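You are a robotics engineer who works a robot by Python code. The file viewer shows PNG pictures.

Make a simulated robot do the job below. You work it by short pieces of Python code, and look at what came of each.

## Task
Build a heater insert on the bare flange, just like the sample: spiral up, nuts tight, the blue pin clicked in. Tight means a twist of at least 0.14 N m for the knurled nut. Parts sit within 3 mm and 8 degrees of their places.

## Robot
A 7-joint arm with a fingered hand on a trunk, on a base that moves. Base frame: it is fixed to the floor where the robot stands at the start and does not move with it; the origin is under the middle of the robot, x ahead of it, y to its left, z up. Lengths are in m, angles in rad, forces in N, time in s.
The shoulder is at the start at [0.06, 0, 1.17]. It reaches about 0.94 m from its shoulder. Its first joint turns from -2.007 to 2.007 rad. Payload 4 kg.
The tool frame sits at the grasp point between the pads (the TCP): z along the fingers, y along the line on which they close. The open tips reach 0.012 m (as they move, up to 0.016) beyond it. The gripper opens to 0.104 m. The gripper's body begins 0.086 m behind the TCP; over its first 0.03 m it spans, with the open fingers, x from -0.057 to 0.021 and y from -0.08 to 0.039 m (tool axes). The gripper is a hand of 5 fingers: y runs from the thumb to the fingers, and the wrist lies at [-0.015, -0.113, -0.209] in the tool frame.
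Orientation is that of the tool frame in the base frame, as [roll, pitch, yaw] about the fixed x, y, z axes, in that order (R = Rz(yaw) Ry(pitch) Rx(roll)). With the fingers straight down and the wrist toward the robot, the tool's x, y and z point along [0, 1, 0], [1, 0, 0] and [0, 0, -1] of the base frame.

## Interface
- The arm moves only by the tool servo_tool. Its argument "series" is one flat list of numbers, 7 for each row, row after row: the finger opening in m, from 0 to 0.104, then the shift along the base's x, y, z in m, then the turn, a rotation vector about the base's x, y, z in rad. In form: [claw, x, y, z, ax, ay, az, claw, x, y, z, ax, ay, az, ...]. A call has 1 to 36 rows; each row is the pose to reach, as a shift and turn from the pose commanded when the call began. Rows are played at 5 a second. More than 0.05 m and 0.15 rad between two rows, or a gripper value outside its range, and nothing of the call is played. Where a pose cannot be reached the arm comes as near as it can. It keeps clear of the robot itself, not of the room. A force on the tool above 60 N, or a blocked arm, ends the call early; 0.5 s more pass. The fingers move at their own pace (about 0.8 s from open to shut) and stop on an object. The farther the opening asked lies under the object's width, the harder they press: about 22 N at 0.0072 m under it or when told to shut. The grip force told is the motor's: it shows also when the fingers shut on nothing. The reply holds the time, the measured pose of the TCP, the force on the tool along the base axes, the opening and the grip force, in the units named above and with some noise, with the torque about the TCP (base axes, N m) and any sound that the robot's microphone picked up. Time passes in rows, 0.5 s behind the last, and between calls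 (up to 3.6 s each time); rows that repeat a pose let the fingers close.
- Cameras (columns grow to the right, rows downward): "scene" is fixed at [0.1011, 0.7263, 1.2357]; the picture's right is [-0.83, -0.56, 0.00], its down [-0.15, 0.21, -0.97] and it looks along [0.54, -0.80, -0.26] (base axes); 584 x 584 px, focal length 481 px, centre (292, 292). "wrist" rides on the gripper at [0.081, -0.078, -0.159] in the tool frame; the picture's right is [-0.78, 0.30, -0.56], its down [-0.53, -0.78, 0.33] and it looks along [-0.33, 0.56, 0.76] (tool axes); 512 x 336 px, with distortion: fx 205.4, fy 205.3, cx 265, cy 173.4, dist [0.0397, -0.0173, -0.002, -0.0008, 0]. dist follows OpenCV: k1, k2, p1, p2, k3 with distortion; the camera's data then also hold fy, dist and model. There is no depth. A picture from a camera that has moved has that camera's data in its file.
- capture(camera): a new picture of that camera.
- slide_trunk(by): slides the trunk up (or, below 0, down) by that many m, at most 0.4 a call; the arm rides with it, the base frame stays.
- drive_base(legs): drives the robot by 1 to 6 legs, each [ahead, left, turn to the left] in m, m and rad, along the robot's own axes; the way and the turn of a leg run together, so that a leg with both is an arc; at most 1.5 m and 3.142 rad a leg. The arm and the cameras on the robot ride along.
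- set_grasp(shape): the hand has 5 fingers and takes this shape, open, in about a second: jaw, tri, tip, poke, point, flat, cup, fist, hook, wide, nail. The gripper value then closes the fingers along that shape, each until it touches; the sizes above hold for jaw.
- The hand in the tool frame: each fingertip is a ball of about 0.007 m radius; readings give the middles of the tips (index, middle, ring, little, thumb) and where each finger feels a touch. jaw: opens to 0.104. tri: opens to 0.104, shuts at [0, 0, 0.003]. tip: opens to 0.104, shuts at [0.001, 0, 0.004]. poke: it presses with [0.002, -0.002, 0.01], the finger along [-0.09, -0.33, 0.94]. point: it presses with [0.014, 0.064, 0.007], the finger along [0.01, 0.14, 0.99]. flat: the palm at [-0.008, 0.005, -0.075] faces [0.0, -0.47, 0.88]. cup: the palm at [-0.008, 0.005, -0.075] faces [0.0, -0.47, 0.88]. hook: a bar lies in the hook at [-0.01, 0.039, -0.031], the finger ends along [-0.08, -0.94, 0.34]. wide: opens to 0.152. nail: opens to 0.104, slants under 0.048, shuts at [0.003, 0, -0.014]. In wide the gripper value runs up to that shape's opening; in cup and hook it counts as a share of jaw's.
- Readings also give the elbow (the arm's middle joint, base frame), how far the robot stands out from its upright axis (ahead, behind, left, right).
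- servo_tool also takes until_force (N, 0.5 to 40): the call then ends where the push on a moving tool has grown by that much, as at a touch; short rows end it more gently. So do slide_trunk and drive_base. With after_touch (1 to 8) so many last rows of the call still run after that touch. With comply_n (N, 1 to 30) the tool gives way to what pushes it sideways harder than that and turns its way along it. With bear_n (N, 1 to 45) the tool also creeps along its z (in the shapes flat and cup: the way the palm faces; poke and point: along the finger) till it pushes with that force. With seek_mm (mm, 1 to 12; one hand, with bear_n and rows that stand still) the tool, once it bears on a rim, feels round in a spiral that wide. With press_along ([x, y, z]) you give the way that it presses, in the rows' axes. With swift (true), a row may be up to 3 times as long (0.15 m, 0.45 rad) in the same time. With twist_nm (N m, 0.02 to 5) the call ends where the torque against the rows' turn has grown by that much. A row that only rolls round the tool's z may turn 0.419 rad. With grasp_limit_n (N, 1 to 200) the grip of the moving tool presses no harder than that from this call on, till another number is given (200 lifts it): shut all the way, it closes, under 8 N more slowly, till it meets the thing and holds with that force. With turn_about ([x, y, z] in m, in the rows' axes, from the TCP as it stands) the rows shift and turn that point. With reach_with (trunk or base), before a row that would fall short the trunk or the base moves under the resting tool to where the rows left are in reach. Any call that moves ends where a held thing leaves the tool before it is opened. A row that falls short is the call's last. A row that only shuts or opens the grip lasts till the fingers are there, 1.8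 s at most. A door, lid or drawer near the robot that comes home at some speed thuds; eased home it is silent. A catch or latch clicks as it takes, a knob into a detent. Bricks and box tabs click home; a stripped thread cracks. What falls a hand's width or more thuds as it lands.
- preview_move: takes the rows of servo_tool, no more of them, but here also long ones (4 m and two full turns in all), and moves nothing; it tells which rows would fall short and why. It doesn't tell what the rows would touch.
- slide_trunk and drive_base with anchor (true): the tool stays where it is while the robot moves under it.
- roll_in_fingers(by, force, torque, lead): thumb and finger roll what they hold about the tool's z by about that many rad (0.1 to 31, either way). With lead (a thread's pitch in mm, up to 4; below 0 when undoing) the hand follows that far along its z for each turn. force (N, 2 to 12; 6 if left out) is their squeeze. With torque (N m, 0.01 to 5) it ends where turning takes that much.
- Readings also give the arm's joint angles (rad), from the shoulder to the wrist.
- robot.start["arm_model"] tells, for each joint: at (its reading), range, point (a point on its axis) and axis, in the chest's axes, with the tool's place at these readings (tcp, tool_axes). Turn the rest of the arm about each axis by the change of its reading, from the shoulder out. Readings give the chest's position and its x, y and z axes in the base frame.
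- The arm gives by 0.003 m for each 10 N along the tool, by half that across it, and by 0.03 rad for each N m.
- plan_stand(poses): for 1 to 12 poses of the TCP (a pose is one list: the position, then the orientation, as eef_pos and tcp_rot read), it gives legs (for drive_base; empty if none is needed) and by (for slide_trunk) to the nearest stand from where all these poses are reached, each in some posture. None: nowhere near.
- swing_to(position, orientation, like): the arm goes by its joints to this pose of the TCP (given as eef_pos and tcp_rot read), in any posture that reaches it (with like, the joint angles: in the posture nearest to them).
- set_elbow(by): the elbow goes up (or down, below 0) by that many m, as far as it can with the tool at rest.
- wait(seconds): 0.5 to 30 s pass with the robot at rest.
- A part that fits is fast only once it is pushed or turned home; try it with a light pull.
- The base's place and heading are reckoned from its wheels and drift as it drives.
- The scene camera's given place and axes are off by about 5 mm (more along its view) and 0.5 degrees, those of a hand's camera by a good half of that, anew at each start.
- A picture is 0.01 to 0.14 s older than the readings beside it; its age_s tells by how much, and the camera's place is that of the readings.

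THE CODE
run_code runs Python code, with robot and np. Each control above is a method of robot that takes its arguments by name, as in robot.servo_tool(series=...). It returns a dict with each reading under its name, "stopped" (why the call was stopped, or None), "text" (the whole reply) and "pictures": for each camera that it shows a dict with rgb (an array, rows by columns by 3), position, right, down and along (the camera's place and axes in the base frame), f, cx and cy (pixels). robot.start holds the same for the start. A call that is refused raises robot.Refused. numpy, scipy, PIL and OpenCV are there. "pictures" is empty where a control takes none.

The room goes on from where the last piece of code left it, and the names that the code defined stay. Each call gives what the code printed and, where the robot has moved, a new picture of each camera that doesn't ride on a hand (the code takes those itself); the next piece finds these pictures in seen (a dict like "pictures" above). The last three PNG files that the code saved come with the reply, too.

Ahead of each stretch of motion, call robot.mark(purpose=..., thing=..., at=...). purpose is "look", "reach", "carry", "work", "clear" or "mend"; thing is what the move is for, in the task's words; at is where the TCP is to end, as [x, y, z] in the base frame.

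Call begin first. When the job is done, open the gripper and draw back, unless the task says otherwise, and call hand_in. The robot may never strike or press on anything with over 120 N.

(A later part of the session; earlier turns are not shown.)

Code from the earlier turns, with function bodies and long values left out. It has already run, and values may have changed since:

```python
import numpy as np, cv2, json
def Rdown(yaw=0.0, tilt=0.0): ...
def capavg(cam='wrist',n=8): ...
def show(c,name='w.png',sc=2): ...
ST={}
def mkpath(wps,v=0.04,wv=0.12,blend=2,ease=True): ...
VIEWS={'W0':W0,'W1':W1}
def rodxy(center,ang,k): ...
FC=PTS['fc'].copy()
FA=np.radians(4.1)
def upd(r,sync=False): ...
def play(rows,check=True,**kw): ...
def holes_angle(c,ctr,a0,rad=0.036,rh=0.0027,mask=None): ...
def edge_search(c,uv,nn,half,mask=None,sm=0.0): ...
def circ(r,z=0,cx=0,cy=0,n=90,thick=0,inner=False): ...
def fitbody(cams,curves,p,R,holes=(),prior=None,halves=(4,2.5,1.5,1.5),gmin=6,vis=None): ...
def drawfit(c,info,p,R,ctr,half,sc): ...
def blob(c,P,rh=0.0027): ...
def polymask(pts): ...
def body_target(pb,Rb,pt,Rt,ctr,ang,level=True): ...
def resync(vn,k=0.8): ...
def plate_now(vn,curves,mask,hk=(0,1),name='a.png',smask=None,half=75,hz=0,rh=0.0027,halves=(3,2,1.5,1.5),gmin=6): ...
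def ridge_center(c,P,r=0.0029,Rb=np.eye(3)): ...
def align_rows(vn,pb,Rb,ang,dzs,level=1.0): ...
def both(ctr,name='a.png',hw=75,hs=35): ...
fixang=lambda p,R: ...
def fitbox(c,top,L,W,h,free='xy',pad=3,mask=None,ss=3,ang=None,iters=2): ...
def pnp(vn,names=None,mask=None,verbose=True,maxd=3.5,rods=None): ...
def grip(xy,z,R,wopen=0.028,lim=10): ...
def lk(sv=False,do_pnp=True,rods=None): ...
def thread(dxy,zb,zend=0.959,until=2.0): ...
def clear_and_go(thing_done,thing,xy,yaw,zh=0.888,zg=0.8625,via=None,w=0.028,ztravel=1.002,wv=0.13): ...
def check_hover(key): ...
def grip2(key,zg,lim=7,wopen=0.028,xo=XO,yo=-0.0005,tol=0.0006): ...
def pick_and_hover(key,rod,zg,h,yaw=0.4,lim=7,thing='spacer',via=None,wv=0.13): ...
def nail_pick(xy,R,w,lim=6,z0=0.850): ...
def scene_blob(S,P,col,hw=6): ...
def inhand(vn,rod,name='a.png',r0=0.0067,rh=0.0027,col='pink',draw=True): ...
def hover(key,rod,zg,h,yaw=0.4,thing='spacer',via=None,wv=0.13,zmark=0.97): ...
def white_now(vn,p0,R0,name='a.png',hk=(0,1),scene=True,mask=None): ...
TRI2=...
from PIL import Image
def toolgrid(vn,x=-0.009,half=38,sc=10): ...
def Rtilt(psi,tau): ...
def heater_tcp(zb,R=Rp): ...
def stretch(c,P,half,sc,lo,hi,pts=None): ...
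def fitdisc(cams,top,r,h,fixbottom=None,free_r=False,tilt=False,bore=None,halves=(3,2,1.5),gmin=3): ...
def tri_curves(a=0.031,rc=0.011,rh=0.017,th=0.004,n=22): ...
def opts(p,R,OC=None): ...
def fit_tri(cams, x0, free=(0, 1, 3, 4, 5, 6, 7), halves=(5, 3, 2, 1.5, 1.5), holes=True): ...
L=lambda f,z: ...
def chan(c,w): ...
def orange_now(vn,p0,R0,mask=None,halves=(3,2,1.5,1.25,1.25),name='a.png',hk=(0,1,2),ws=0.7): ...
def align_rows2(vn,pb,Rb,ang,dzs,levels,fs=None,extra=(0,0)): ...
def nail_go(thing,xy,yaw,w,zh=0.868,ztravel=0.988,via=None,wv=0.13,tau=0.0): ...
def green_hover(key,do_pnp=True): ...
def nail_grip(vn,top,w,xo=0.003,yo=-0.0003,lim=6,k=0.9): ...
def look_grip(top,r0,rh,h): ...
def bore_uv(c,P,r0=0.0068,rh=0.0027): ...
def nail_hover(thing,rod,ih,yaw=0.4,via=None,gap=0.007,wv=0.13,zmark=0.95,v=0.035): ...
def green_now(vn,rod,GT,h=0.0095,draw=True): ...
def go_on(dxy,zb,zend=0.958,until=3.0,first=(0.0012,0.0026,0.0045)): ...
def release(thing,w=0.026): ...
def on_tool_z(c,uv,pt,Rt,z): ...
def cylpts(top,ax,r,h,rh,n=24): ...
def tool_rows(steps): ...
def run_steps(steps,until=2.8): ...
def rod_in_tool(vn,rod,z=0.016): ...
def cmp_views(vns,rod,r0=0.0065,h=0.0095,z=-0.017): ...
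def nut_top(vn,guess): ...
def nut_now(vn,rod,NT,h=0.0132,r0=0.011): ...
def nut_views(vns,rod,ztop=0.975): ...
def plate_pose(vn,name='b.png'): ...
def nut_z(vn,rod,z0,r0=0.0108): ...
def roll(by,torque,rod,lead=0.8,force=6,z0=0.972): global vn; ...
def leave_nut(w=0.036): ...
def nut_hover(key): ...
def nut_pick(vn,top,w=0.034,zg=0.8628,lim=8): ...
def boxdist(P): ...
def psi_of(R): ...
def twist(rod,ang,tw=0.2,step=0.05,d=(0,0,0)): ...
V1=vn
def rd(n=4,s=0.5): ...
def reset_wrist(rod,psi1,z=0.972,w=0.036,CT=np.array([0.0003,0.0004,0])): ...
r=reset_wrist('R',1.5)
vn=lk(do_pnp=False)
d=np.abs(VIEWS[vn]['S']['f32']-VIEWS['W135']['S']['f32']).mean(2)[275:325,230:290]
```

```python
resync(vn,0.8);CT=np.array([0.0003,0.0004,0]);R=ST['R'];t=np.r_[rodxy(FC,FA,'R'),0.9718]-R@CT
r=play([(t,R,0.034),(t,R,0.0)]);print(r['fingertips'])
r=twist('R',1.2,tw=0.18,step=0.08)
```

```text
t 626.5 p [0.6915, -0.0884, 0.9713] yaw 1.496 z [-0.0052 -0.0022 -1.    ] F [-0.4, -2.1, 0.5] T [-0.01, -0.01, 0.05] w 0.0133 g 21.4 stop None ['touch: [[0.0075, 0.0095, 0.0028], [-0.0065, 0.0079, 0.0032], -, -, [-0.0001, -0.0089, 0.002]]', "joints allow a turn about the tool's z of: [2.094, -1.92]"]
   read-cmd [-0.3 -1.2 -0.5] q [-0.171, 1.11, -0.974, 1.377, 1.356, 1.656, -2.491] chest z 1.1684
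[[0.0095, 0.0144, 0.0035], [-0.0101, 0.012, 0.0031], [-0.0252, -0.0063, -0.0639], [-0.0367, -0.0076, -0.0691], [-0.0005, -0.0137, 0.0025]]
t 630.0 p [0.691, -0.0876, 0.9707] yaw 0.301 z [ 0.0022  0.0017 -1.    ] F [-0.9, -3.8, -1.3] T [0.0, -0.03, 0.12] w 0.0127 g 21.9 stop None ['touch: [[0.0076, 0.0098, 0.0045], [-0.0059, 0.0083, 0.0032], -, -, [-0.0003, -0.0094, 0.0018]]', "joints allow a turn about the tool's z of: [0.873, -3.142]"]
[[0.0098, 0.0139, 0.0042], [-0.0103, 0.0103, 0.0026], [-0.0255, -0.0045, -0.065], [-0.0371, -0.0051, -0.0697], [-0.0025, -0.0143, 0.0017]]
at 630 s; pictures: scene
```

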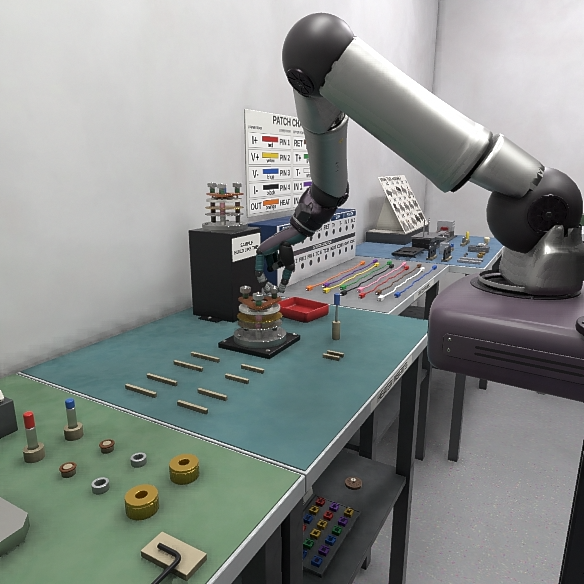

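```python
r=rd(3);print(r['joint angles'],r['fingertips'])
```

```text
[[ 0.02 -0.01 -0.01]
 [ 0.01  0.   -0.04]
 [ 0.1   0.09  0.09]] [ 0.     -0.01    0.0933] [-0.5667 -4.8333 -0.3333]
[-0.463, 0.97, -1.098, 1.88, 1.812, 1.047, -1.822] [[0.0098, 0.0139, 0.0042], [-0.0087, 0.0115, 0.0041], [-0.0255, -0.0045, -0.065], [-0.0371, -0.0051, -0.0697], [-0.0008, -0.0141, 0.002]]
at 632 s; pictures: scene
```

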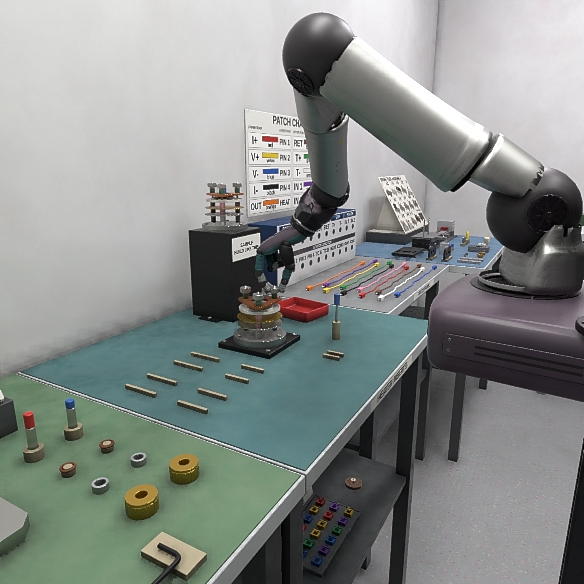

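```python
r=twist('R',1.2,tw=0.10,step=0.08,d=(0,-0.0006,-0.0002));r=rd(3)
```

```text
t 635.1 p [0.6896, -0.0869, 0.9694] yaw -0.904 z [-0.0028 -0.0029 -1.    ] F [-7.4, -5.7, -0.3] T [0.01, -0.02, 0.15] w 0.0115 g 22.4 stop None ['touch: [[0.0081, 0.0095, 0.0046], [-0.0034, 0.0092, 0.0031], -, -, [0.0012, -0.0104, 0.0019]]', "joints allow a turn about the tool's z of: [2.793, -0.175]"]
[[0.01, 0.0145, 0.0046], [-0.008, 0.011, 0.0036], [-0.0255, -0.0045, -0.065], [-0.0371, -0.0051, -0.0697], [-0.0008, -0.0141, 0.002]]
[[-0.01  0.01 -0.01]
 [ 0.    0.01 -0.02]
 [ 0.16  0.17  0.16]] [-0.0033 -0.0033  0.1633] [-6.9    -4.7333  0.2333]
at 637 s; pictures: scene
```

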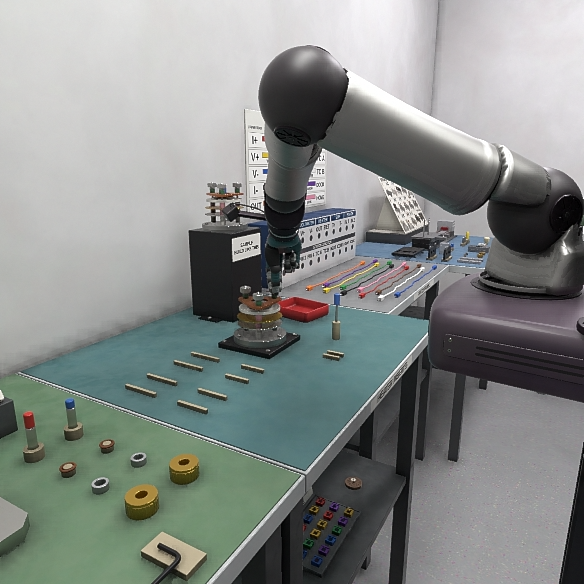

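```python
r=twist('R',0.48,tw=0.05,step=0.06,d=(-0.0008,-0.0005,0));r=rd(3)
vn=lk(do_pnp=False);pnp(vn,mask=TRI2);rod_in_tool(vn,'R',-0.004);show(VIEWS[vn],'w.png')
```

```text
t 638.7 p [0.6876, -0.0857, 0.9705] yaw -1.383 z [-0.0052 -0.0047 -1.    ] F [-5.5, -1.0, 0.6] T [-0.01, 0.0, 0.14] w 0.0118 g 21.9 stop None ['touch: [[0.0065, 0.0119, 0.0036], [-0.004, 0.0077, 0.0035], -, -, [0.0032, -0.0093, 0.002]]', "joints allow a turn about the tool's z of: [2.269, -0.698]"]
[[0.0096, 0.0154, 0.004], [-0.0089, 0.011, 0.0024], [-0.0255, -0.0045, -0.065], [-0.0371, -0.0051, -0.0697], [0.0008, -0.0131, 0.002]]
[[-0.03 -0.02 -0.01]
 [-0.04  0.01 -0.04]
 [ 0.14  0.13  0.12]] [-0.02   -0.0233  0.13  ] [-5.7    -1.0333 -0.0667]
W140 n 4 med 0.14 bad [] rods [] true [ 0.6882 -0.0858  0.9714] -read [ 0.5 -0.1  0.9] -cmd [-1.4  0.6 -0.2] [-4.3  0.5 -3.6]
rod in tool [3.07 1.56 4.  ]
at 640 s; pictures: scene, w.png
```

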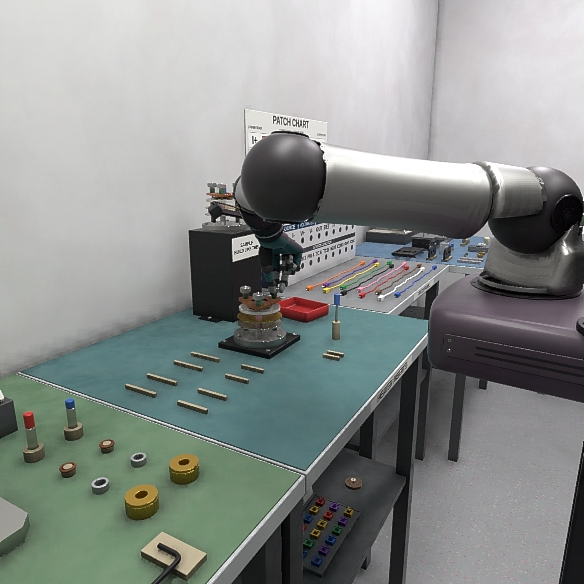

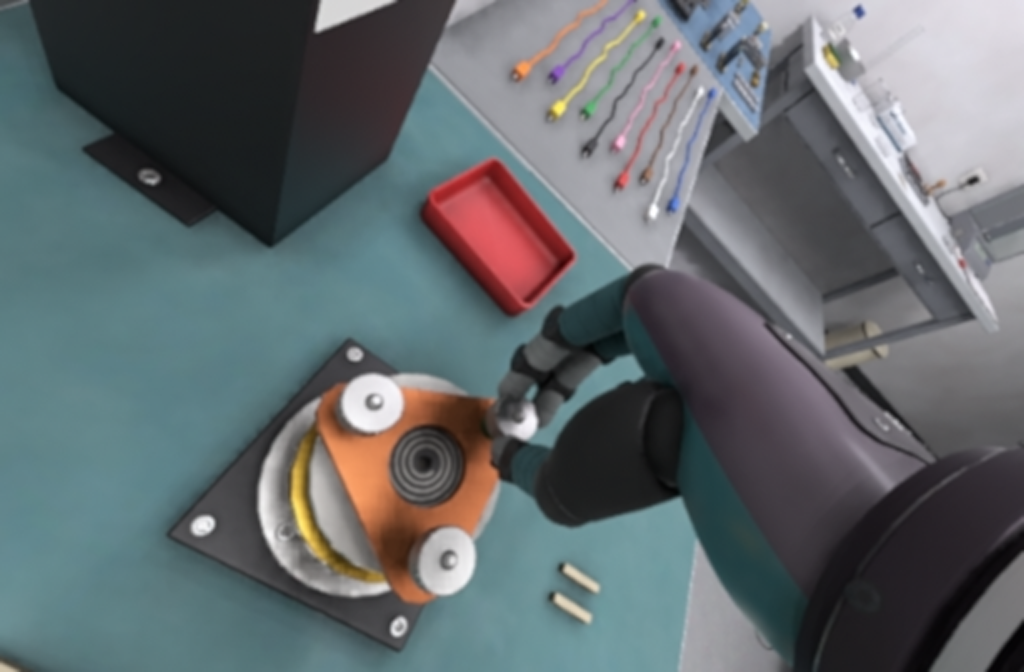

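```python
resync(vn,0.5)
r=reset_wrist('R',1.1,CT=np.array([-0.0002,0.0004,0]))
vn=lk(do_pnp=False);pnp(vn,mask=TRI2);VIEWS[vn]['S']=capavg('scene',24);rod_in_tool(vn,'R',-0.004);nut_z(vn,'R',0.972);nut_views(['W135',vn],'R',0.9724)
d=np.abs(VIEWS[vn]['S']['f32']-VIEWS['W135']['S']['f32']).mean(2)[275:325,230:290]
Image.fromarray(np.clip(d*4,0,255).astype(np.uint8)).resize((720,600),Image.NEAREST).save('b.png')
```

```text
t 646.4 p [0.6938, -0.0869, 0.9709] yaw 1.092 z [-0.0026 -0.005  -1.    ] F [0.2, 0.4, -0.7] T [0.02, -0.03, 0.02] w 0.038 g 0.0 stop None ["joints allow a turn about the tool's z of: [1.571, -2.269]"]
   read-cmd [ 2.6  0.1 -1.1] q [-0.211, 1.012, -0.951, 1.567, 1.47, 1.435, -2.272] chest z 1.1683
W141 n 9 med 0.09 bad [] rods [] true [ 0.6927 -0.0862  0.9717] -read [-1.1  0.7  0.8] -cmd [ 1.6  0.9 -0.3] [ -4.8   2.9 -17. ]
rod in tool [ 0.78 -1.06  4.01]
W141 nut top z 0.9730 11 sd 0.55
at 646 s; pictures: scene, a.png, b.png
```

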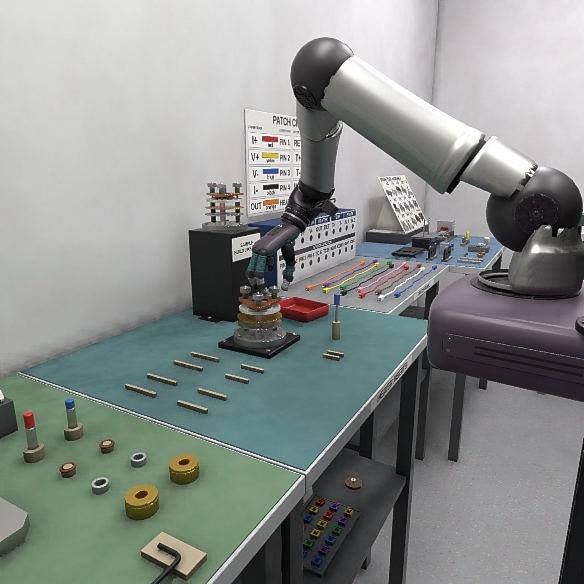

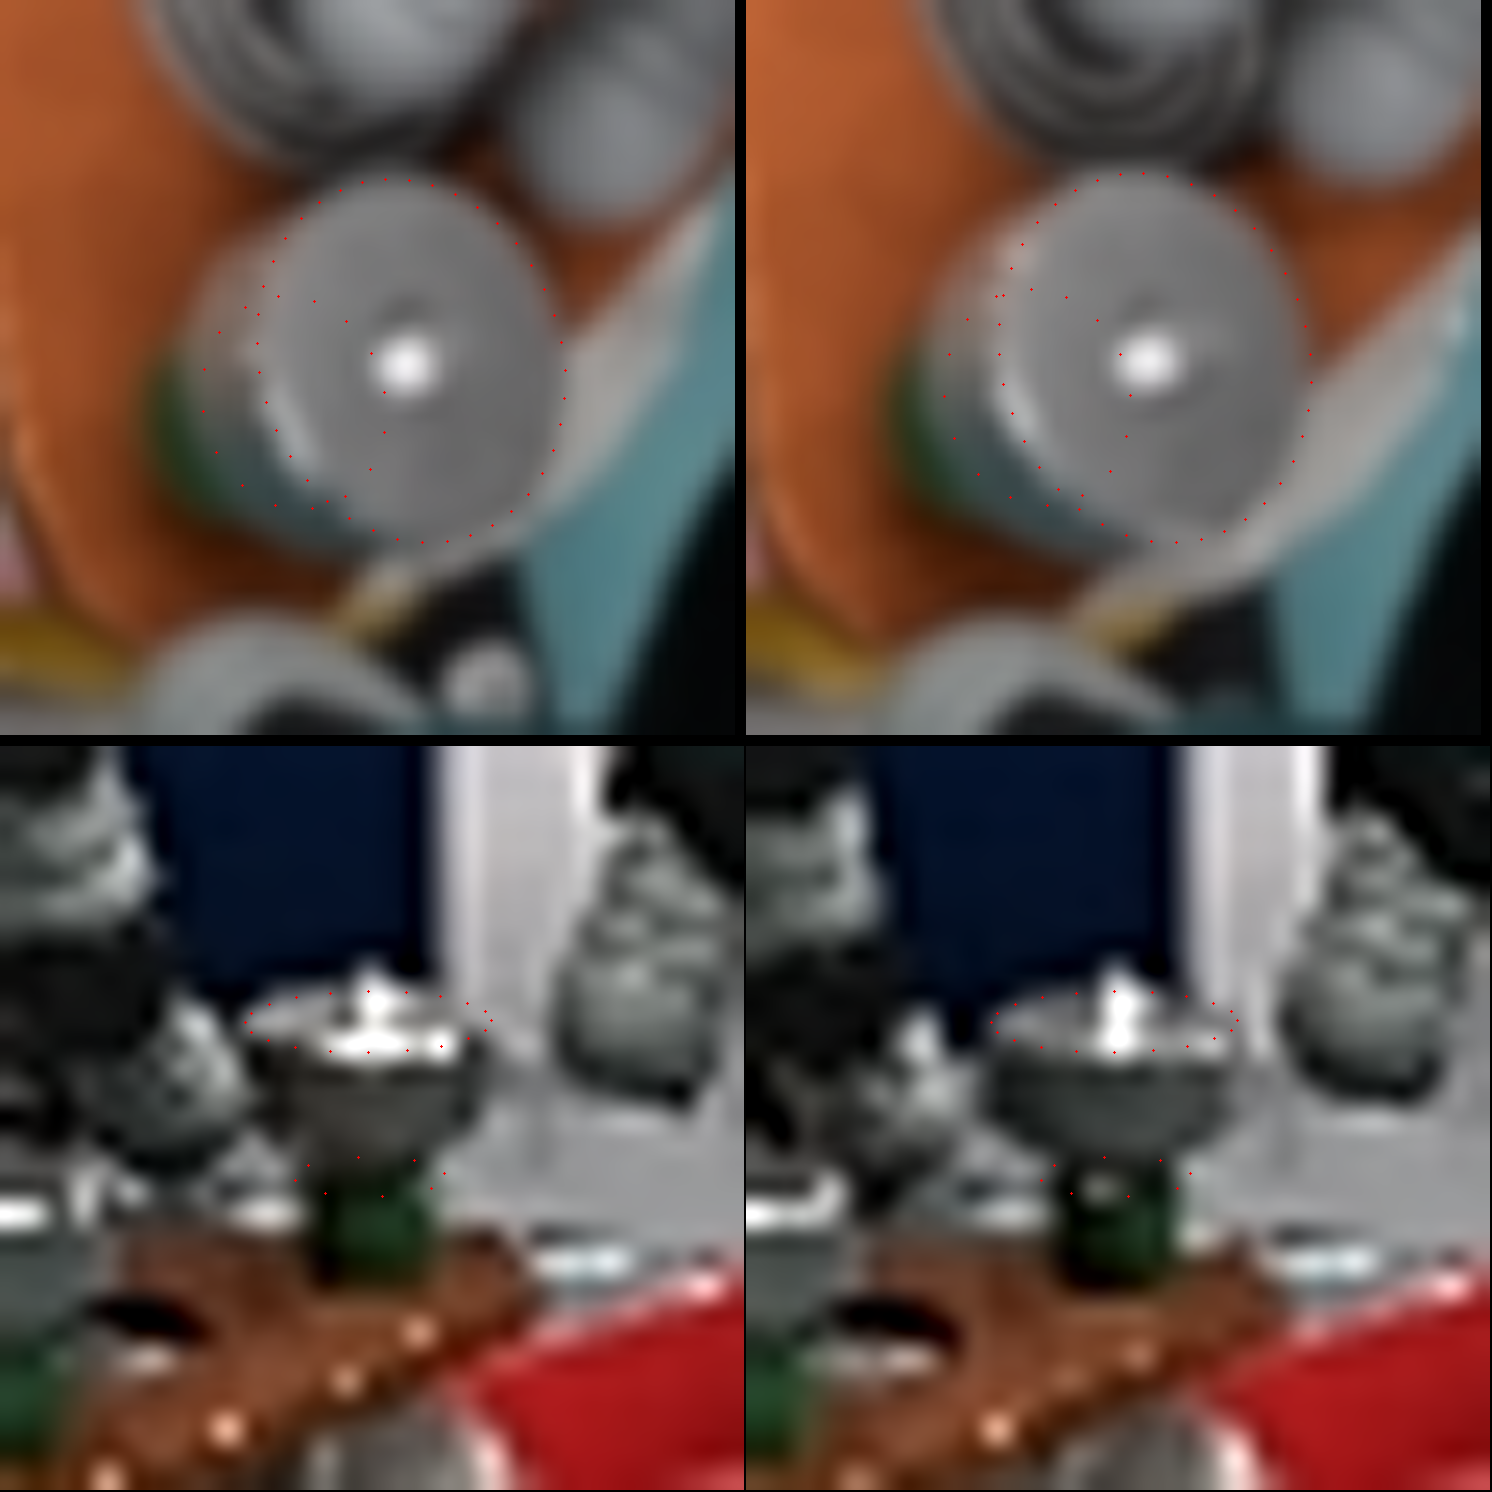

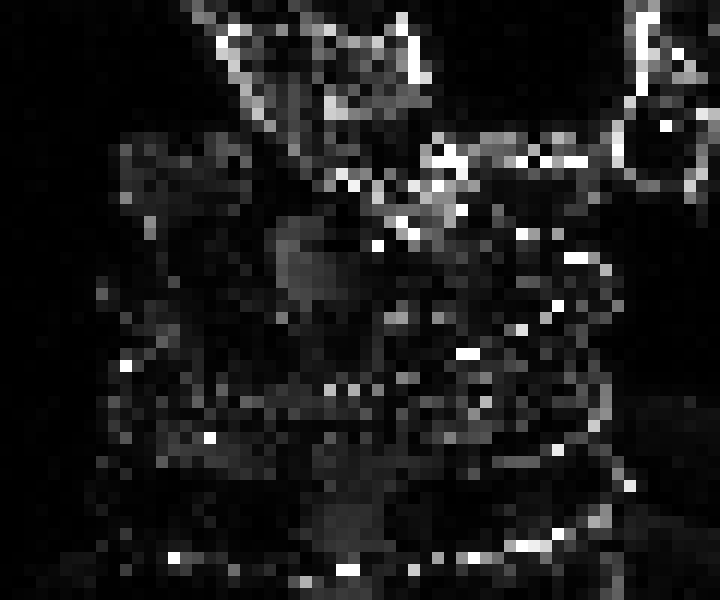

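```python
resync(vn,0.9);CT=np.array([-0.0002,0.0004,0]);R=ST['R'];t=np.r_[rodxy(FC,FA,'R'),0.9718]-R@CT
r=play([(t,R,0.034),(t,R,0.0)]);print(r['fingertips'])
r=twist('R',0.96,tw=0.2,step=0.08);r=rd(3)
vn=lk(do_pnp=False);pnp(vn,mask=TRI2);rod_in_tool(vn,'R',-0.004)
```

```text
t 648.4 p [0.6922, -0.0878, 0.9718] yaw 1.092 z [-0.0017 -0.0032 -1.    ] F [0.5, -1.0, -0.1] T [0.03, -0.01, 0.01] w 0.0141 g 15.2 stop None ['touch: [[0.0067, 0.0101, 0.0037], [-0.0072, 0.0096, 0.0039], -, -, [0.0011, -0.0092, 0.0025]]', "joints allow a turn about the tool's z of: [1.571, -2.269]"]
   read-cmd [ 1.  -0.8  0. ] q [-0.209, 1.011, -0.951, 1.571, 1.468, 1.436, -2.278] chest z 1.1683
[[0.0077, 0.0144, 0.0043], [-0.0094, 0.013, 0.0041], [-0.0246, -0.0079, -0.06], [-0.0364, -0.0068, -0.0679], [-0.0007, -0.0134, 0.003]]
t 653.0 p [0.6894, -0.0856, 0.9701] yaw 0.221 z [ 0.0021  0.0025 -1.    ] F [-2.3, 0.0, 1.2] T [0.01, -0.01, 0.15] w 0.0121 g 22.4 stop stopped in row 12: the torque grew by the amount asked; the commanded pose is now the measured one ['touch: [[0.0067, 0.0082, 0.0026], [-0.0074, 0.0097, 0.0032], -, -, [0.0, -0.0075, 0.0026]]', "joints allow a turn about the tool's z of: [0.698, -3.142]", 'stopped in row 12: the torque grew by the amount asked; the commanded pose is now the measured one']
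[[0.0088, 0.0109, 0.0026], [-0.0093, 0.0138, 0.0028], [-0.0258, -0.0057, -0.065], [-0.0369, -0.0063, -0.0699], [-0.0017, -0.0128, 0.0022]]
[[-0.01  0.04  0.04]
 [-0.01 -0.03  0.  ]
 [ 0.16  0.16  0.26]] [ 0.0233 -0.0133  0.1933] [-2.7    -0.4     1.4667]
W142 n 7 med 0.14 bad [] rods [] true [ 0.6894 -0.085   0.9714] -read [ 0.8 -0.5  0.1] -cmd [-1.7  1.7 -0.4] [ 0.6 -1.7  2.2]
rod in tool [-2.21  1.66  4.  ]
at 655 s; pictures: scene
```

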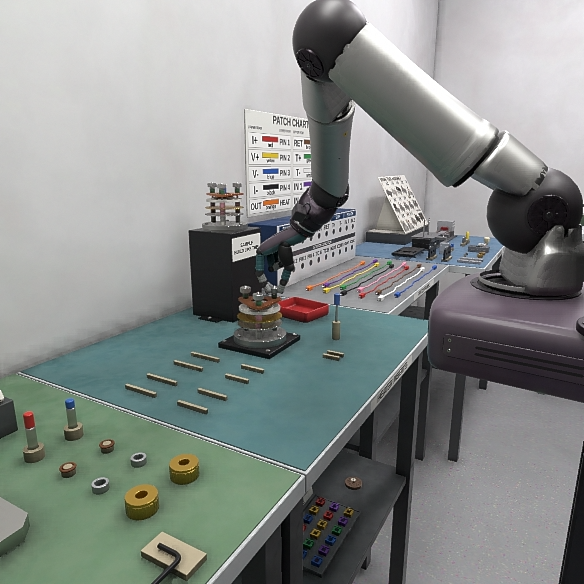

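```python
def hop(rod,psi1,z=0.9718,CT=np.array([-0.0002,0.0004,0]),w=0.036,zt=0.994):
    p=ST['p'].copy();R0=ST['R'];a0=psi_of(R0);R1=Rdown(psi1);t=np.r_[rodxy(FC,FA,rod),z]-R1@CT
    robot.mark(purpose='reach',thing='knurled nut',at=[float(x) for x in t])
    rows=[(p,R0,w)]+mkpath([(p+[0,0,0.004],R0,w,0.008),(np.r_[p[:2],zt],Rdown(a0+0.15*(psi1-a0)),w,0.012),(np.r_[t[:2],zt],Rdown(a0+0.9*(psi1-a0)),w,0.02),(t+[0,0,0.006],R1,w,0.010),(t,R1,w,0.006)],0.02,0.14,1.0)
    rows=[(q[0],q[1],w) for q in rows]
    return play(rows)
def aim(rod):
    global vn
    vn=lk(do_pnp=False);pnp(vn,mask=TRI2);VIEWS[vn]['S']=capavg('scene',24);e=rod_in_tool(vn,rod,-0.004);nut_z(vn,rod,0.972);nut_views([vn],rod,0.9724);return e
def shut(rod,z=0.9718,CT=np.array([-0.0002,0.0004,0])):
    resync(vn,0.9);R=ST['R'];t=np.r_[rodxy(FC,FA,rod),z]-R@CT
    robot.mark(purpose='work',thing='knurled nut',at=[float(x) for x in t])
    r=play([(t,R,0.033),(t,R,0.0),(t,R,0.0)]);print(r['fingertips']);assert r['gripper_width']>0.008;return r
resync(vn,0.8)
r=hop('B',1.5);aim('B')
```

```text
t 658.6 p [0.742, -0.0531, 0.9704] yaw 1.494 z [-0.0046  0.005  -1.    ] F [0.4, 0.1, -0.1] T [-0.03, 0.03, -0.01] w 0.0364 g 0.0 stop None ["joints allow a turn about the tool's z of: [4.712, -1.222]"]
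   read-cmd [-0.8 -1.  -1.4] q [-0.152, 1.129, -0.869, 1.206, 1.349, 1.6, -2.325] chest z 1.1687
W143 n 7 med 0.18 bad ['tab'] rods [] true [ 0.742  -0.0522  0.9718] -read [0.  0.9 1.4] -cmd [-0.8 -0.1 -0. ] [ 1.8  1.  -7. ]
rod in tool [-0.99  0.56  4.  ]
W143 nut top z 0.9728 18 sd 0.29
at 659 s; pictures: scene, a.png
```

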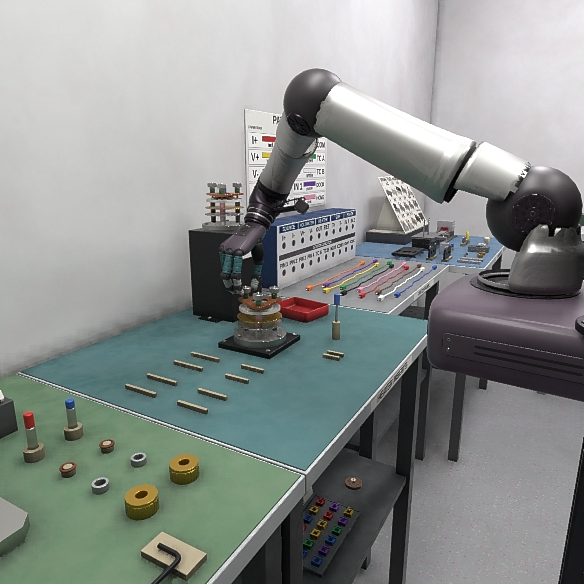

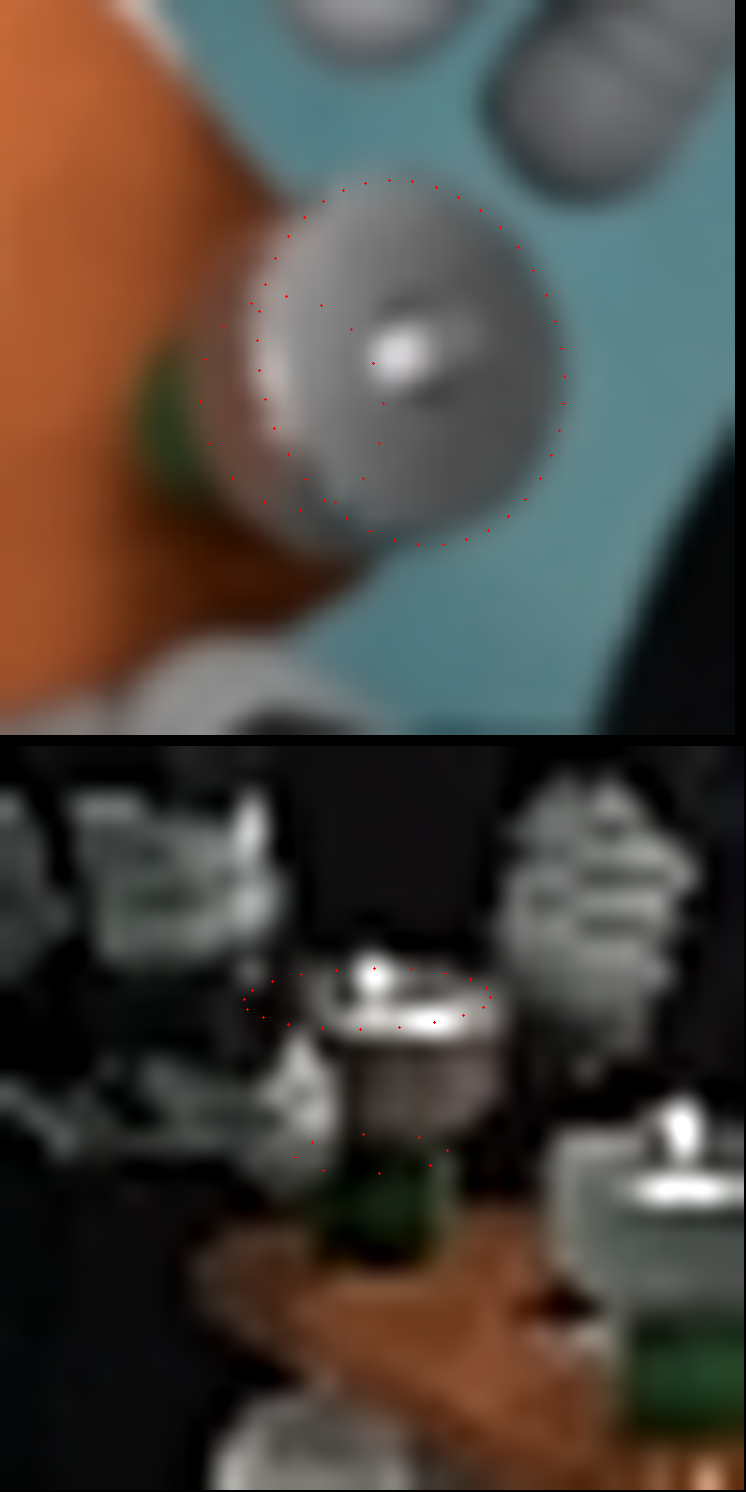

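```python
r=shut('B');r=twist('B',2.2,tw=0.2,step=0.088);r=rd(2)
```

```text
t 660.8 p [0.7424, -0.0526, 0.9706] yaw 1.493 z [-0.0034  0.0079 -1.    ] F [-1.4, 1.9, -0.5] T [0.06, 0.03, 0.06] w 0.0129 g 18.5 stop None ['mean force: [-1.08, 1.28, -0.24]', 'touch: [[0.0061, 0.0084, 0.0039], [-0.0071, 0.0082, 0.0025], -, -, [0.0001, -0.0104, 0.0021]]', "joints allow a turn about the tool's z of: [4.712, -1.222]"]
   read-cmd [-0.4 -0.5 -1.2] q [-0.15, 1.131, -0.867, 1.203, 1.349, 1.602, -2.323] chest z 1.1687
[[0.0095, 0.0119, 0.0045], [-0.0097, 0.0123, 0.0031], [-0.0243, -0.0071, -0.0629], [-0.0362, -0.0076, -0.0684], [-0.0015, -0.0152, 0.0015]]
t 667.5 p [0.7435, -0.0501, 0.9706] yaw -0.703 z [ 0.0066  0.0023 -1.    ] F [-1.3, 3.5, 0.0] T [0.02, 0.02, 0.23] w 0.0122 g 22.1 stop None ['touch: [[0.006, 0.0084, 0.0027], [-0.0064, 0.0088, 0.0041], -, -, [-0.0005, -0.0102, 0.0016]]', "joints allow a turn about the tool's z of: [2.618, -3.316]"]
[[0.0098, 0.0101, 0.003], [-0.0087, 0.0116, 0.0038], [-0.0255, -0.0043, -0.0661], [-0.037, -0.0069, -0.0701], [0.0003, -0.015, 0.0021]]
[[ 0.02 -0.03]
 [-0.02  0.03]
 [ 0.21  0.2 ]] [-0.005  0.005  0.205] [-0.2   2.85  0.25]
at 669 s; pictures: scene
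```

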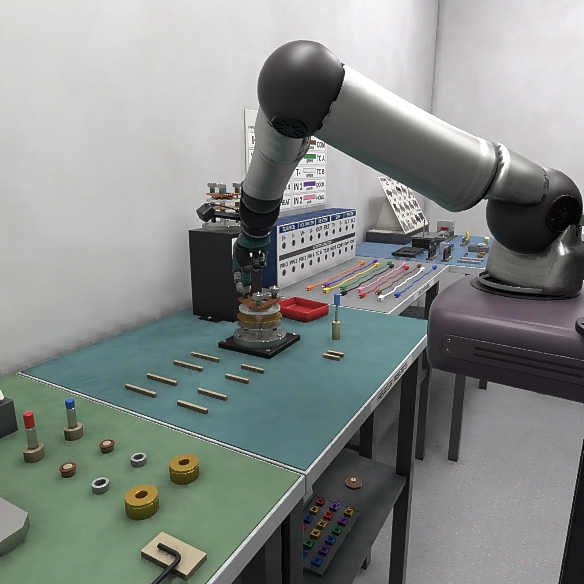

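```python
r=hop('L',1.5);aim('L')
```

```text
t 673.8 p [0.687, -0.0248, 0.9715] yaw 1.495 z [-0.0039  0.0019 -1.    ] F [-0.5, -0.5, 0.4] T [0.01, -0.03, -0.02] w 0.0389 g 0.0 stop None ["joints allow a turn about the tool's z of: [1.745, -2.094]"]
   read-cmd [ 0.3  0.2 -0.3] q [-0.23, 0.974, -0.799, 1.485, 1.257, 1.478, -2.423] chest z 1.1692
W144 n 7 med 0.07 bad [] rods [] true [ 0.6869 -0.025   0.9719] -read [-0.1 -0.2  0.4] -cmd [ 0.2 -0.   0.1] [ 1.2  2.  -4.5]
rod in tool [-0.01  0.41  4.  ]
W144 nut top z 0.9724 16 sd 0.21
at 674 s; pictures: scene, a.png
```

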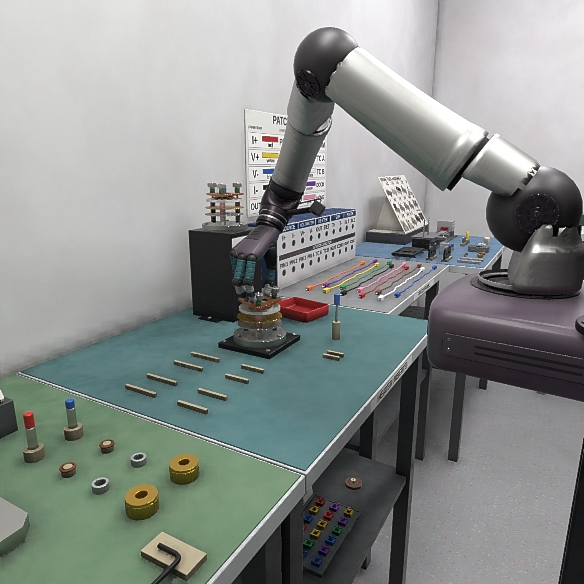

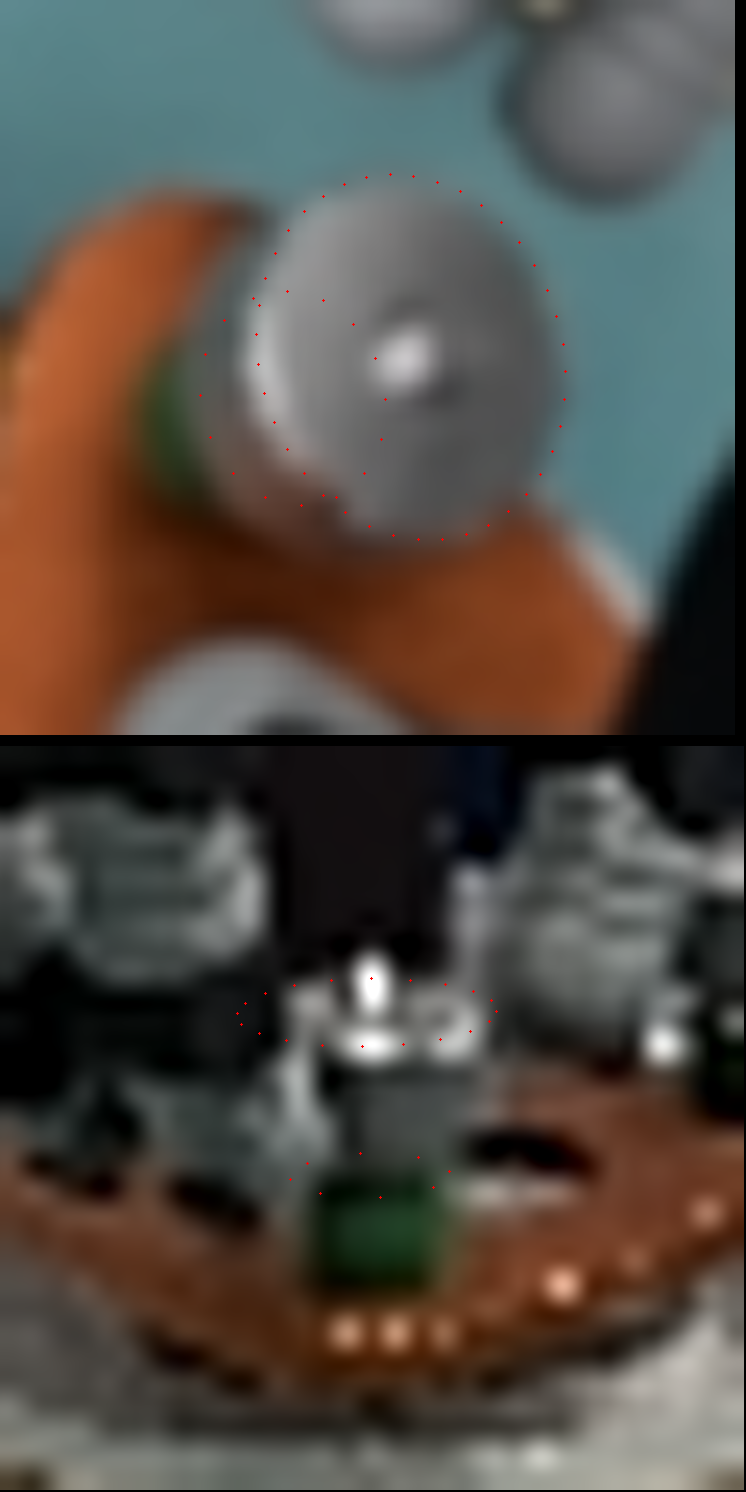

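```python
r=shut('L');r=twist('L',2.4,tw=0.18,step=0.096);r=rd(2)
```

```text
t 676.3 p [0.6874, -0.0247, 0.9714] yaw 1.495 z [-0.0037  0.0039 -1.    ] F [1.4, 1.5, 1.3] T [0.09, 0.01, -0.01] w 0.013 g 15.5 stop None ['mean force: [0.99, 0.96, 0.47]', 'touch: [[0.0074, 0.0088, 0.0041], [-0.0066, 0.0083, 0.0046], -, -, [0.001, -0.0106, 0.0033]]', "joints allow a turn about the tool's z of: [1.745, -2.094]"]
   read-cmd [ 0.7  0.3 -0.4] q [-0.23, 0.974, -0.798, 1.485, 1.258, 1.478, -2.423] chest z 1.1692
[[0.0087, 0.0138, 0.0039], [-0.0091, 0.012, 0.0043], [-0.0241, -0.007, -0.0629], [-0.036, -0.0076, -0.069], [-0.0006, -0.0164, 0.0032]]
t 682.1 p [0.6818, -0.0262, 0.971] yaw -0.907 z [ 0.0005 -0.0055 -1.    ] F [-10.4, -2.9, -0.3] T [-0.02, 0.03, -0.01] w 0.0098 g 21.5 stop None ['touch: [[0.0103, 0.0113, 0.0037], [-0.0046, 0.001, 0.0042], -, -, [0.0024, -0.0087, 0.0018]]', "joints allow a turn about the tool's z of: [2.618, -0.349]"]
[[0.0114, 0.0139, 0.0046], [-0.0103, 0.0034, -0.0001], [-0.0259, -0.0039, -0.0658], [-0.0374, -0.0048, -0.0711], [0.0012, -0.013, 0.0013]]
[[ 0.   -0.01]
 [ 0.02  0.02]
 [ 0.04 -0.01]] [-0.005  0.02   0.015] [-10.75  -2.05   0.1 ]
at 683 s; pictures: scene
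```

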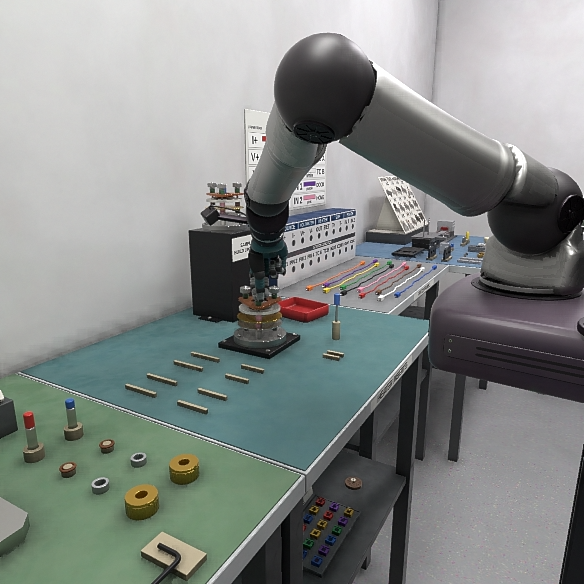

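```python
print(ST['p']);aim('L');show(VIEWS[vn],'w.png')
```

```text
[ 0.6868 -0.0241  0.9718]
W145 n 7 med 0.15 bad [] rods [] true [ 0.6825 -0.0268  0.9705] -read [ 0.5 -0.9 -0.6] -cmd [-4.3 -2.6 -1.3] [ -4.9   1.4 -10. ]
rod in tool [4.82 0.96 3.98]
W145 nut top z 0.9706 4 sd 0.21
at 683 s; pictures: a.png, w.png
```

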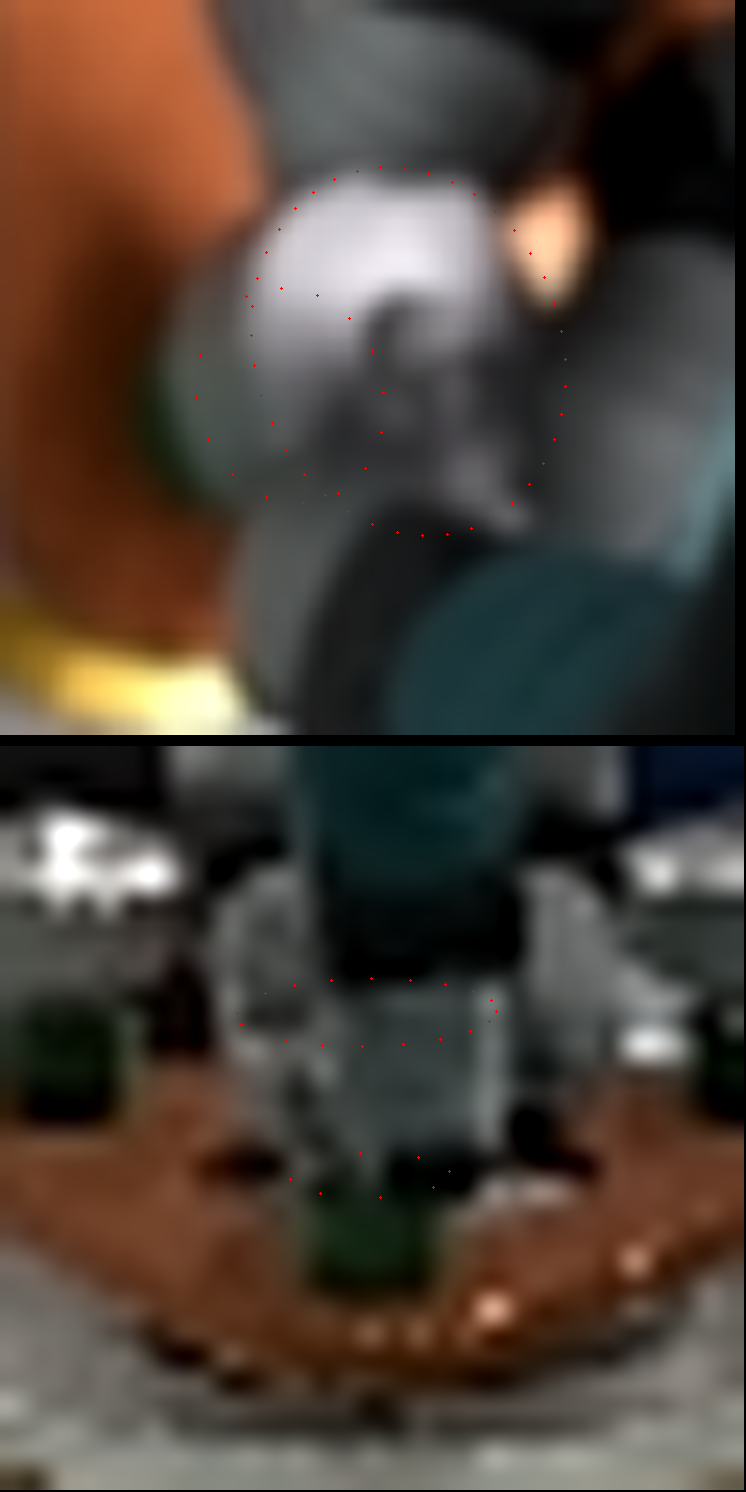

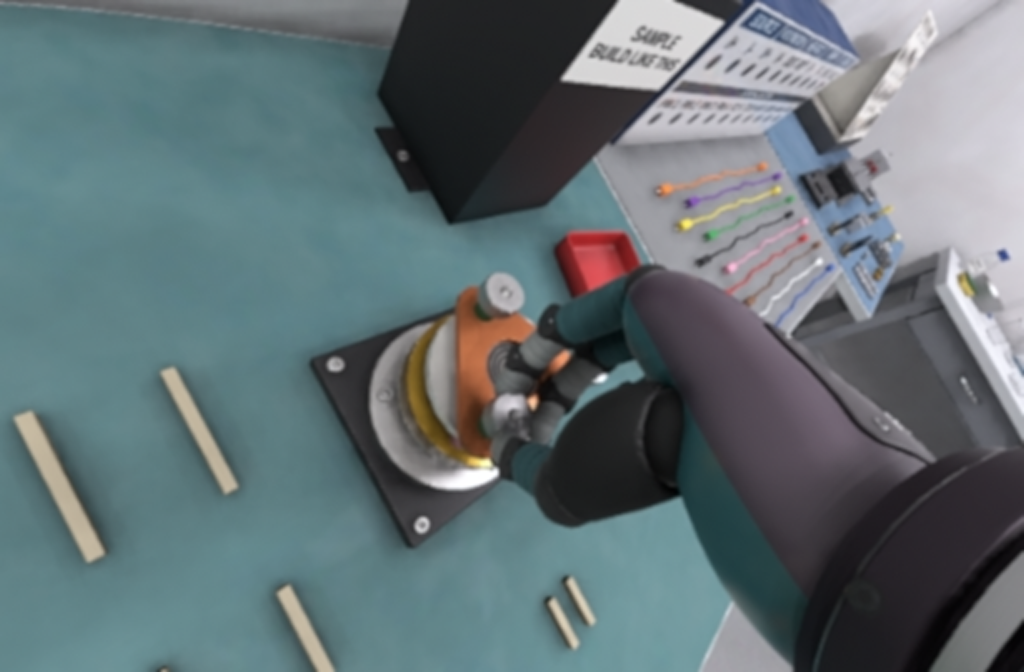

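```python
CT2=np.array([-0.001,0.0004,0])
r=reset_wrist('L',1.5,z=0.9718,CT=CT2);aim('L')
```

```text
t 689.5 p [0.6852, -0.0271, 0.971] yaw 1.496 z [-0.0038  0.0029 -1.    ] F [0.3, 0.2, 0.3] T [0.02, -0.01, 0.02] w 0.0371 g 0.0 stop None ["joints allow a turn about the tool's z of: [1.745, -2.094]"]
   read-cmd [-0.7 -2.2 -0.8] q [-0.143, 0.911, -0.648, 1.487, 1.148, 1.393, -2.389] chest z 1.1682
W146 n 6 med 0.09 bad [] rods [] true [ 0.6856 -0.0264  0.9708] -read [ 0.4  0.7 -0.2] -cmd [-0.3 -1.5 -1. ] [  1.2   2.6 -11.8]
rod in tool [-1.2   1.91  4.  ]
W146 nut top z 0.9719 13 sd 0.22
at 689 s; pictures: scene, a.png
```

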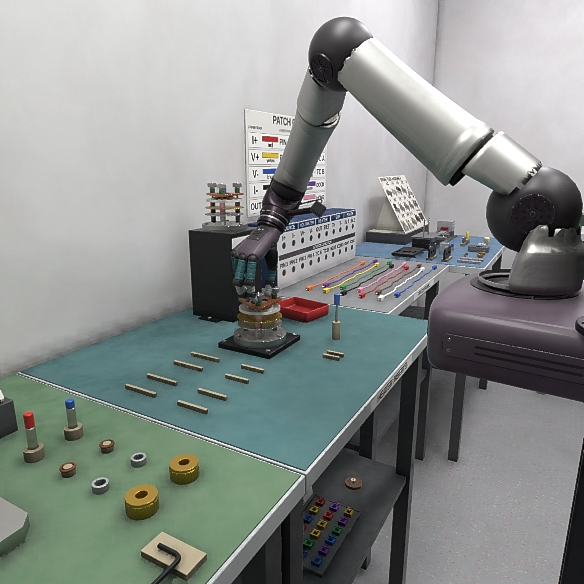

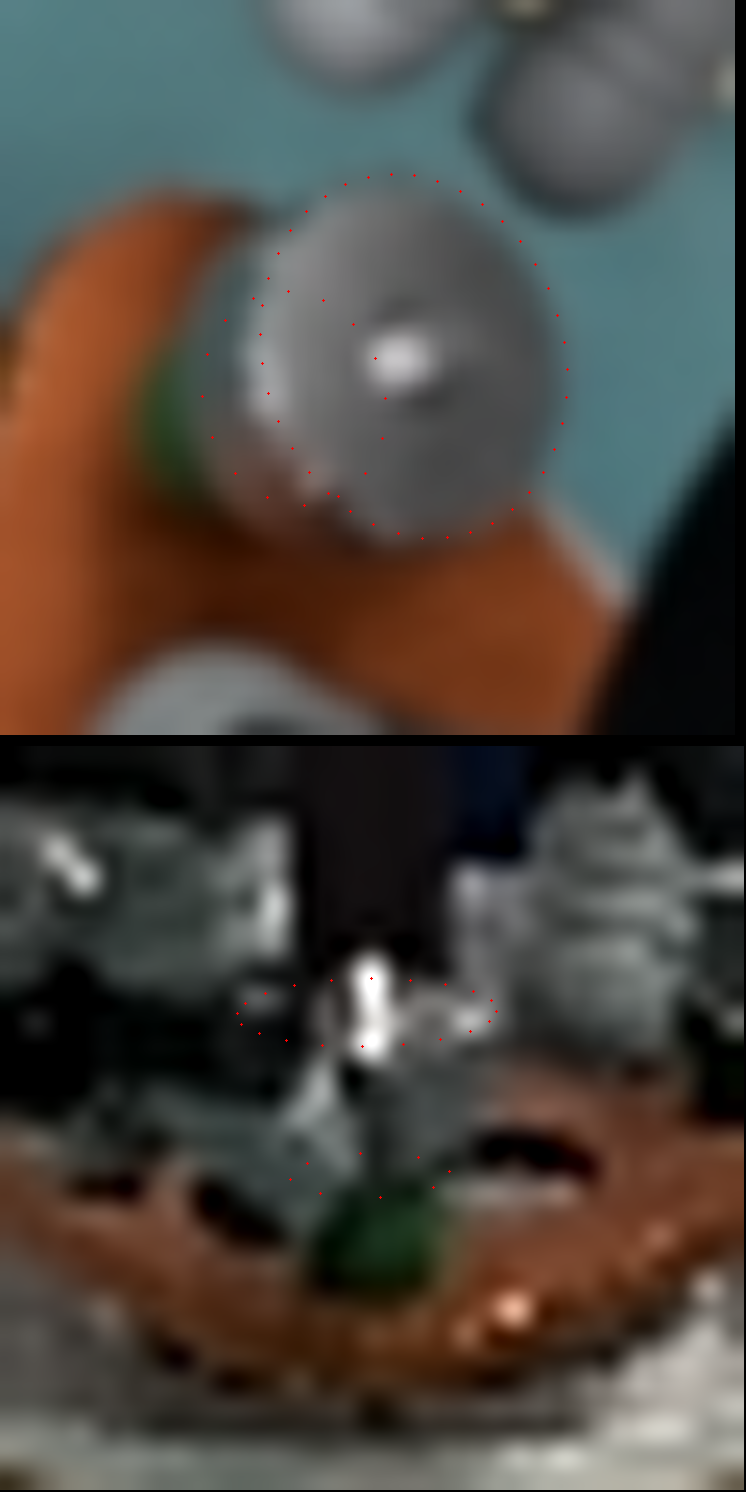

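```python
r=shut('L',z=0.9715,CT=CT2);r=twist('L',1.4,tw=0.18,step=0.093);r=rd(1)
```

```text
t 691.4 p [0.6864, -0.0244, 0.9705] yaw 1.496 z [-0.0038  0.0029 -1.    ] F [0.4, 1.0, 0.1] T [0.03, 0.01, 0.03] w 0.015 g 16.6 stop None ['mean force: [-0.14, 0.79, 0.1]', 'touch: [[0.0065, 0.0091, 0.0036], [-0.0064, 0.009, 0.003], -, -, [-0.001, -0.0097, 0.0031]]', "joints allow a turn about the tool's z of: [1.745, -2.094]"]
   read-cmd [ 0.5  0.5 -1. ] q [-0.145, 0.911, -0.646, 1.487, 1.148, 1.391, -2.386] chest z 1.1682
[[0.0087, 0.0138, 0.0033], [-0.0085, 0.0128, 0.0037], [-0.0244, -0.0069, -0.0594], [-0.0362, -0.0094, -0.065], [0.0, -0.0145, 0.0031]]
t 694.8 p [0.6864, -0.0222, 0.9711] yaw 0.101 z [ 0.0022  0.0042 -1.    ] F [-0.2, 3.7, 0.0] T [0.01, -0.05, 0.08] w 0.0123 g 22.3 stop None ['touch: [[0.0057, 0.0068, 0.004], [-0.0069, 0.0099, 0.004], -, -, [0.0, -0.0101, 0.002]]', "joints allow a turn about the tool's z of: [0.349, -3.491]"]
[[0.0079, 0.0108, 0.0036], [-0.0077, 0.0142, 0.0041], [-0.0247, -0.0041, -0.0651], [-0.0371, -0.0057, -0.0702], [0.0002, -0.014, 0.0016]]
[[ 0.04]
 [-0.01]
 [ 0.1 ]] [ 0.04 -0.01  0.1 ] [0.  3.9 0.4]
at 695 s; pictures: scene
```

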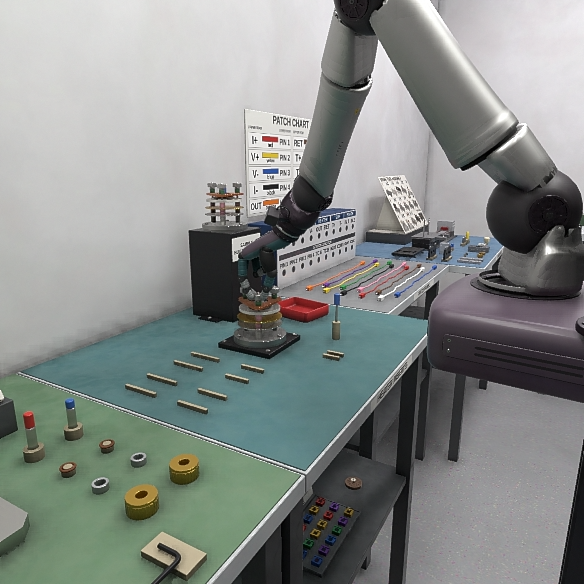

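```python
r=twist('L',0.9,tw=0.11,step=0.09,d=-0.0004*ST['R'][:,0]);r=rd(2)
```

```text
t 697.8 p [0.6898, -0.0228, 0.9712] yaw -0.802 z [ 0.0075 -0.002  -1.    ] F [2.4, 2.6, 0.3] T [0.02, 0.01, 0.14] w 0.0125 g 22.0 stop None ['touch: [[0.0057, 0.0073, 0.0033], [-0.0079, 0.0101, 0.0043], -, -, [-0.0014, -0.0102, 0.0024]]', "joints allow a turn about the tool's z of: [2.793, -0.175]"]
[[0.0081, 0.0097, 0.0033], [-0.0089, 0.0143, 0.0045], [-0.0247, -0.0041, -0.0651], [-0.0371, -0.0057, -0.0702], [0.0005, -0.0142, 0.0019]]
[[ 0.02 -0.01]
 [-0.02 -0.03]
 [ 0.16  0.14]] [ 0.005 -0.025  0.15 ] [ 3.45  0.5  -0.45]
at 699 s; pictures: scene
```

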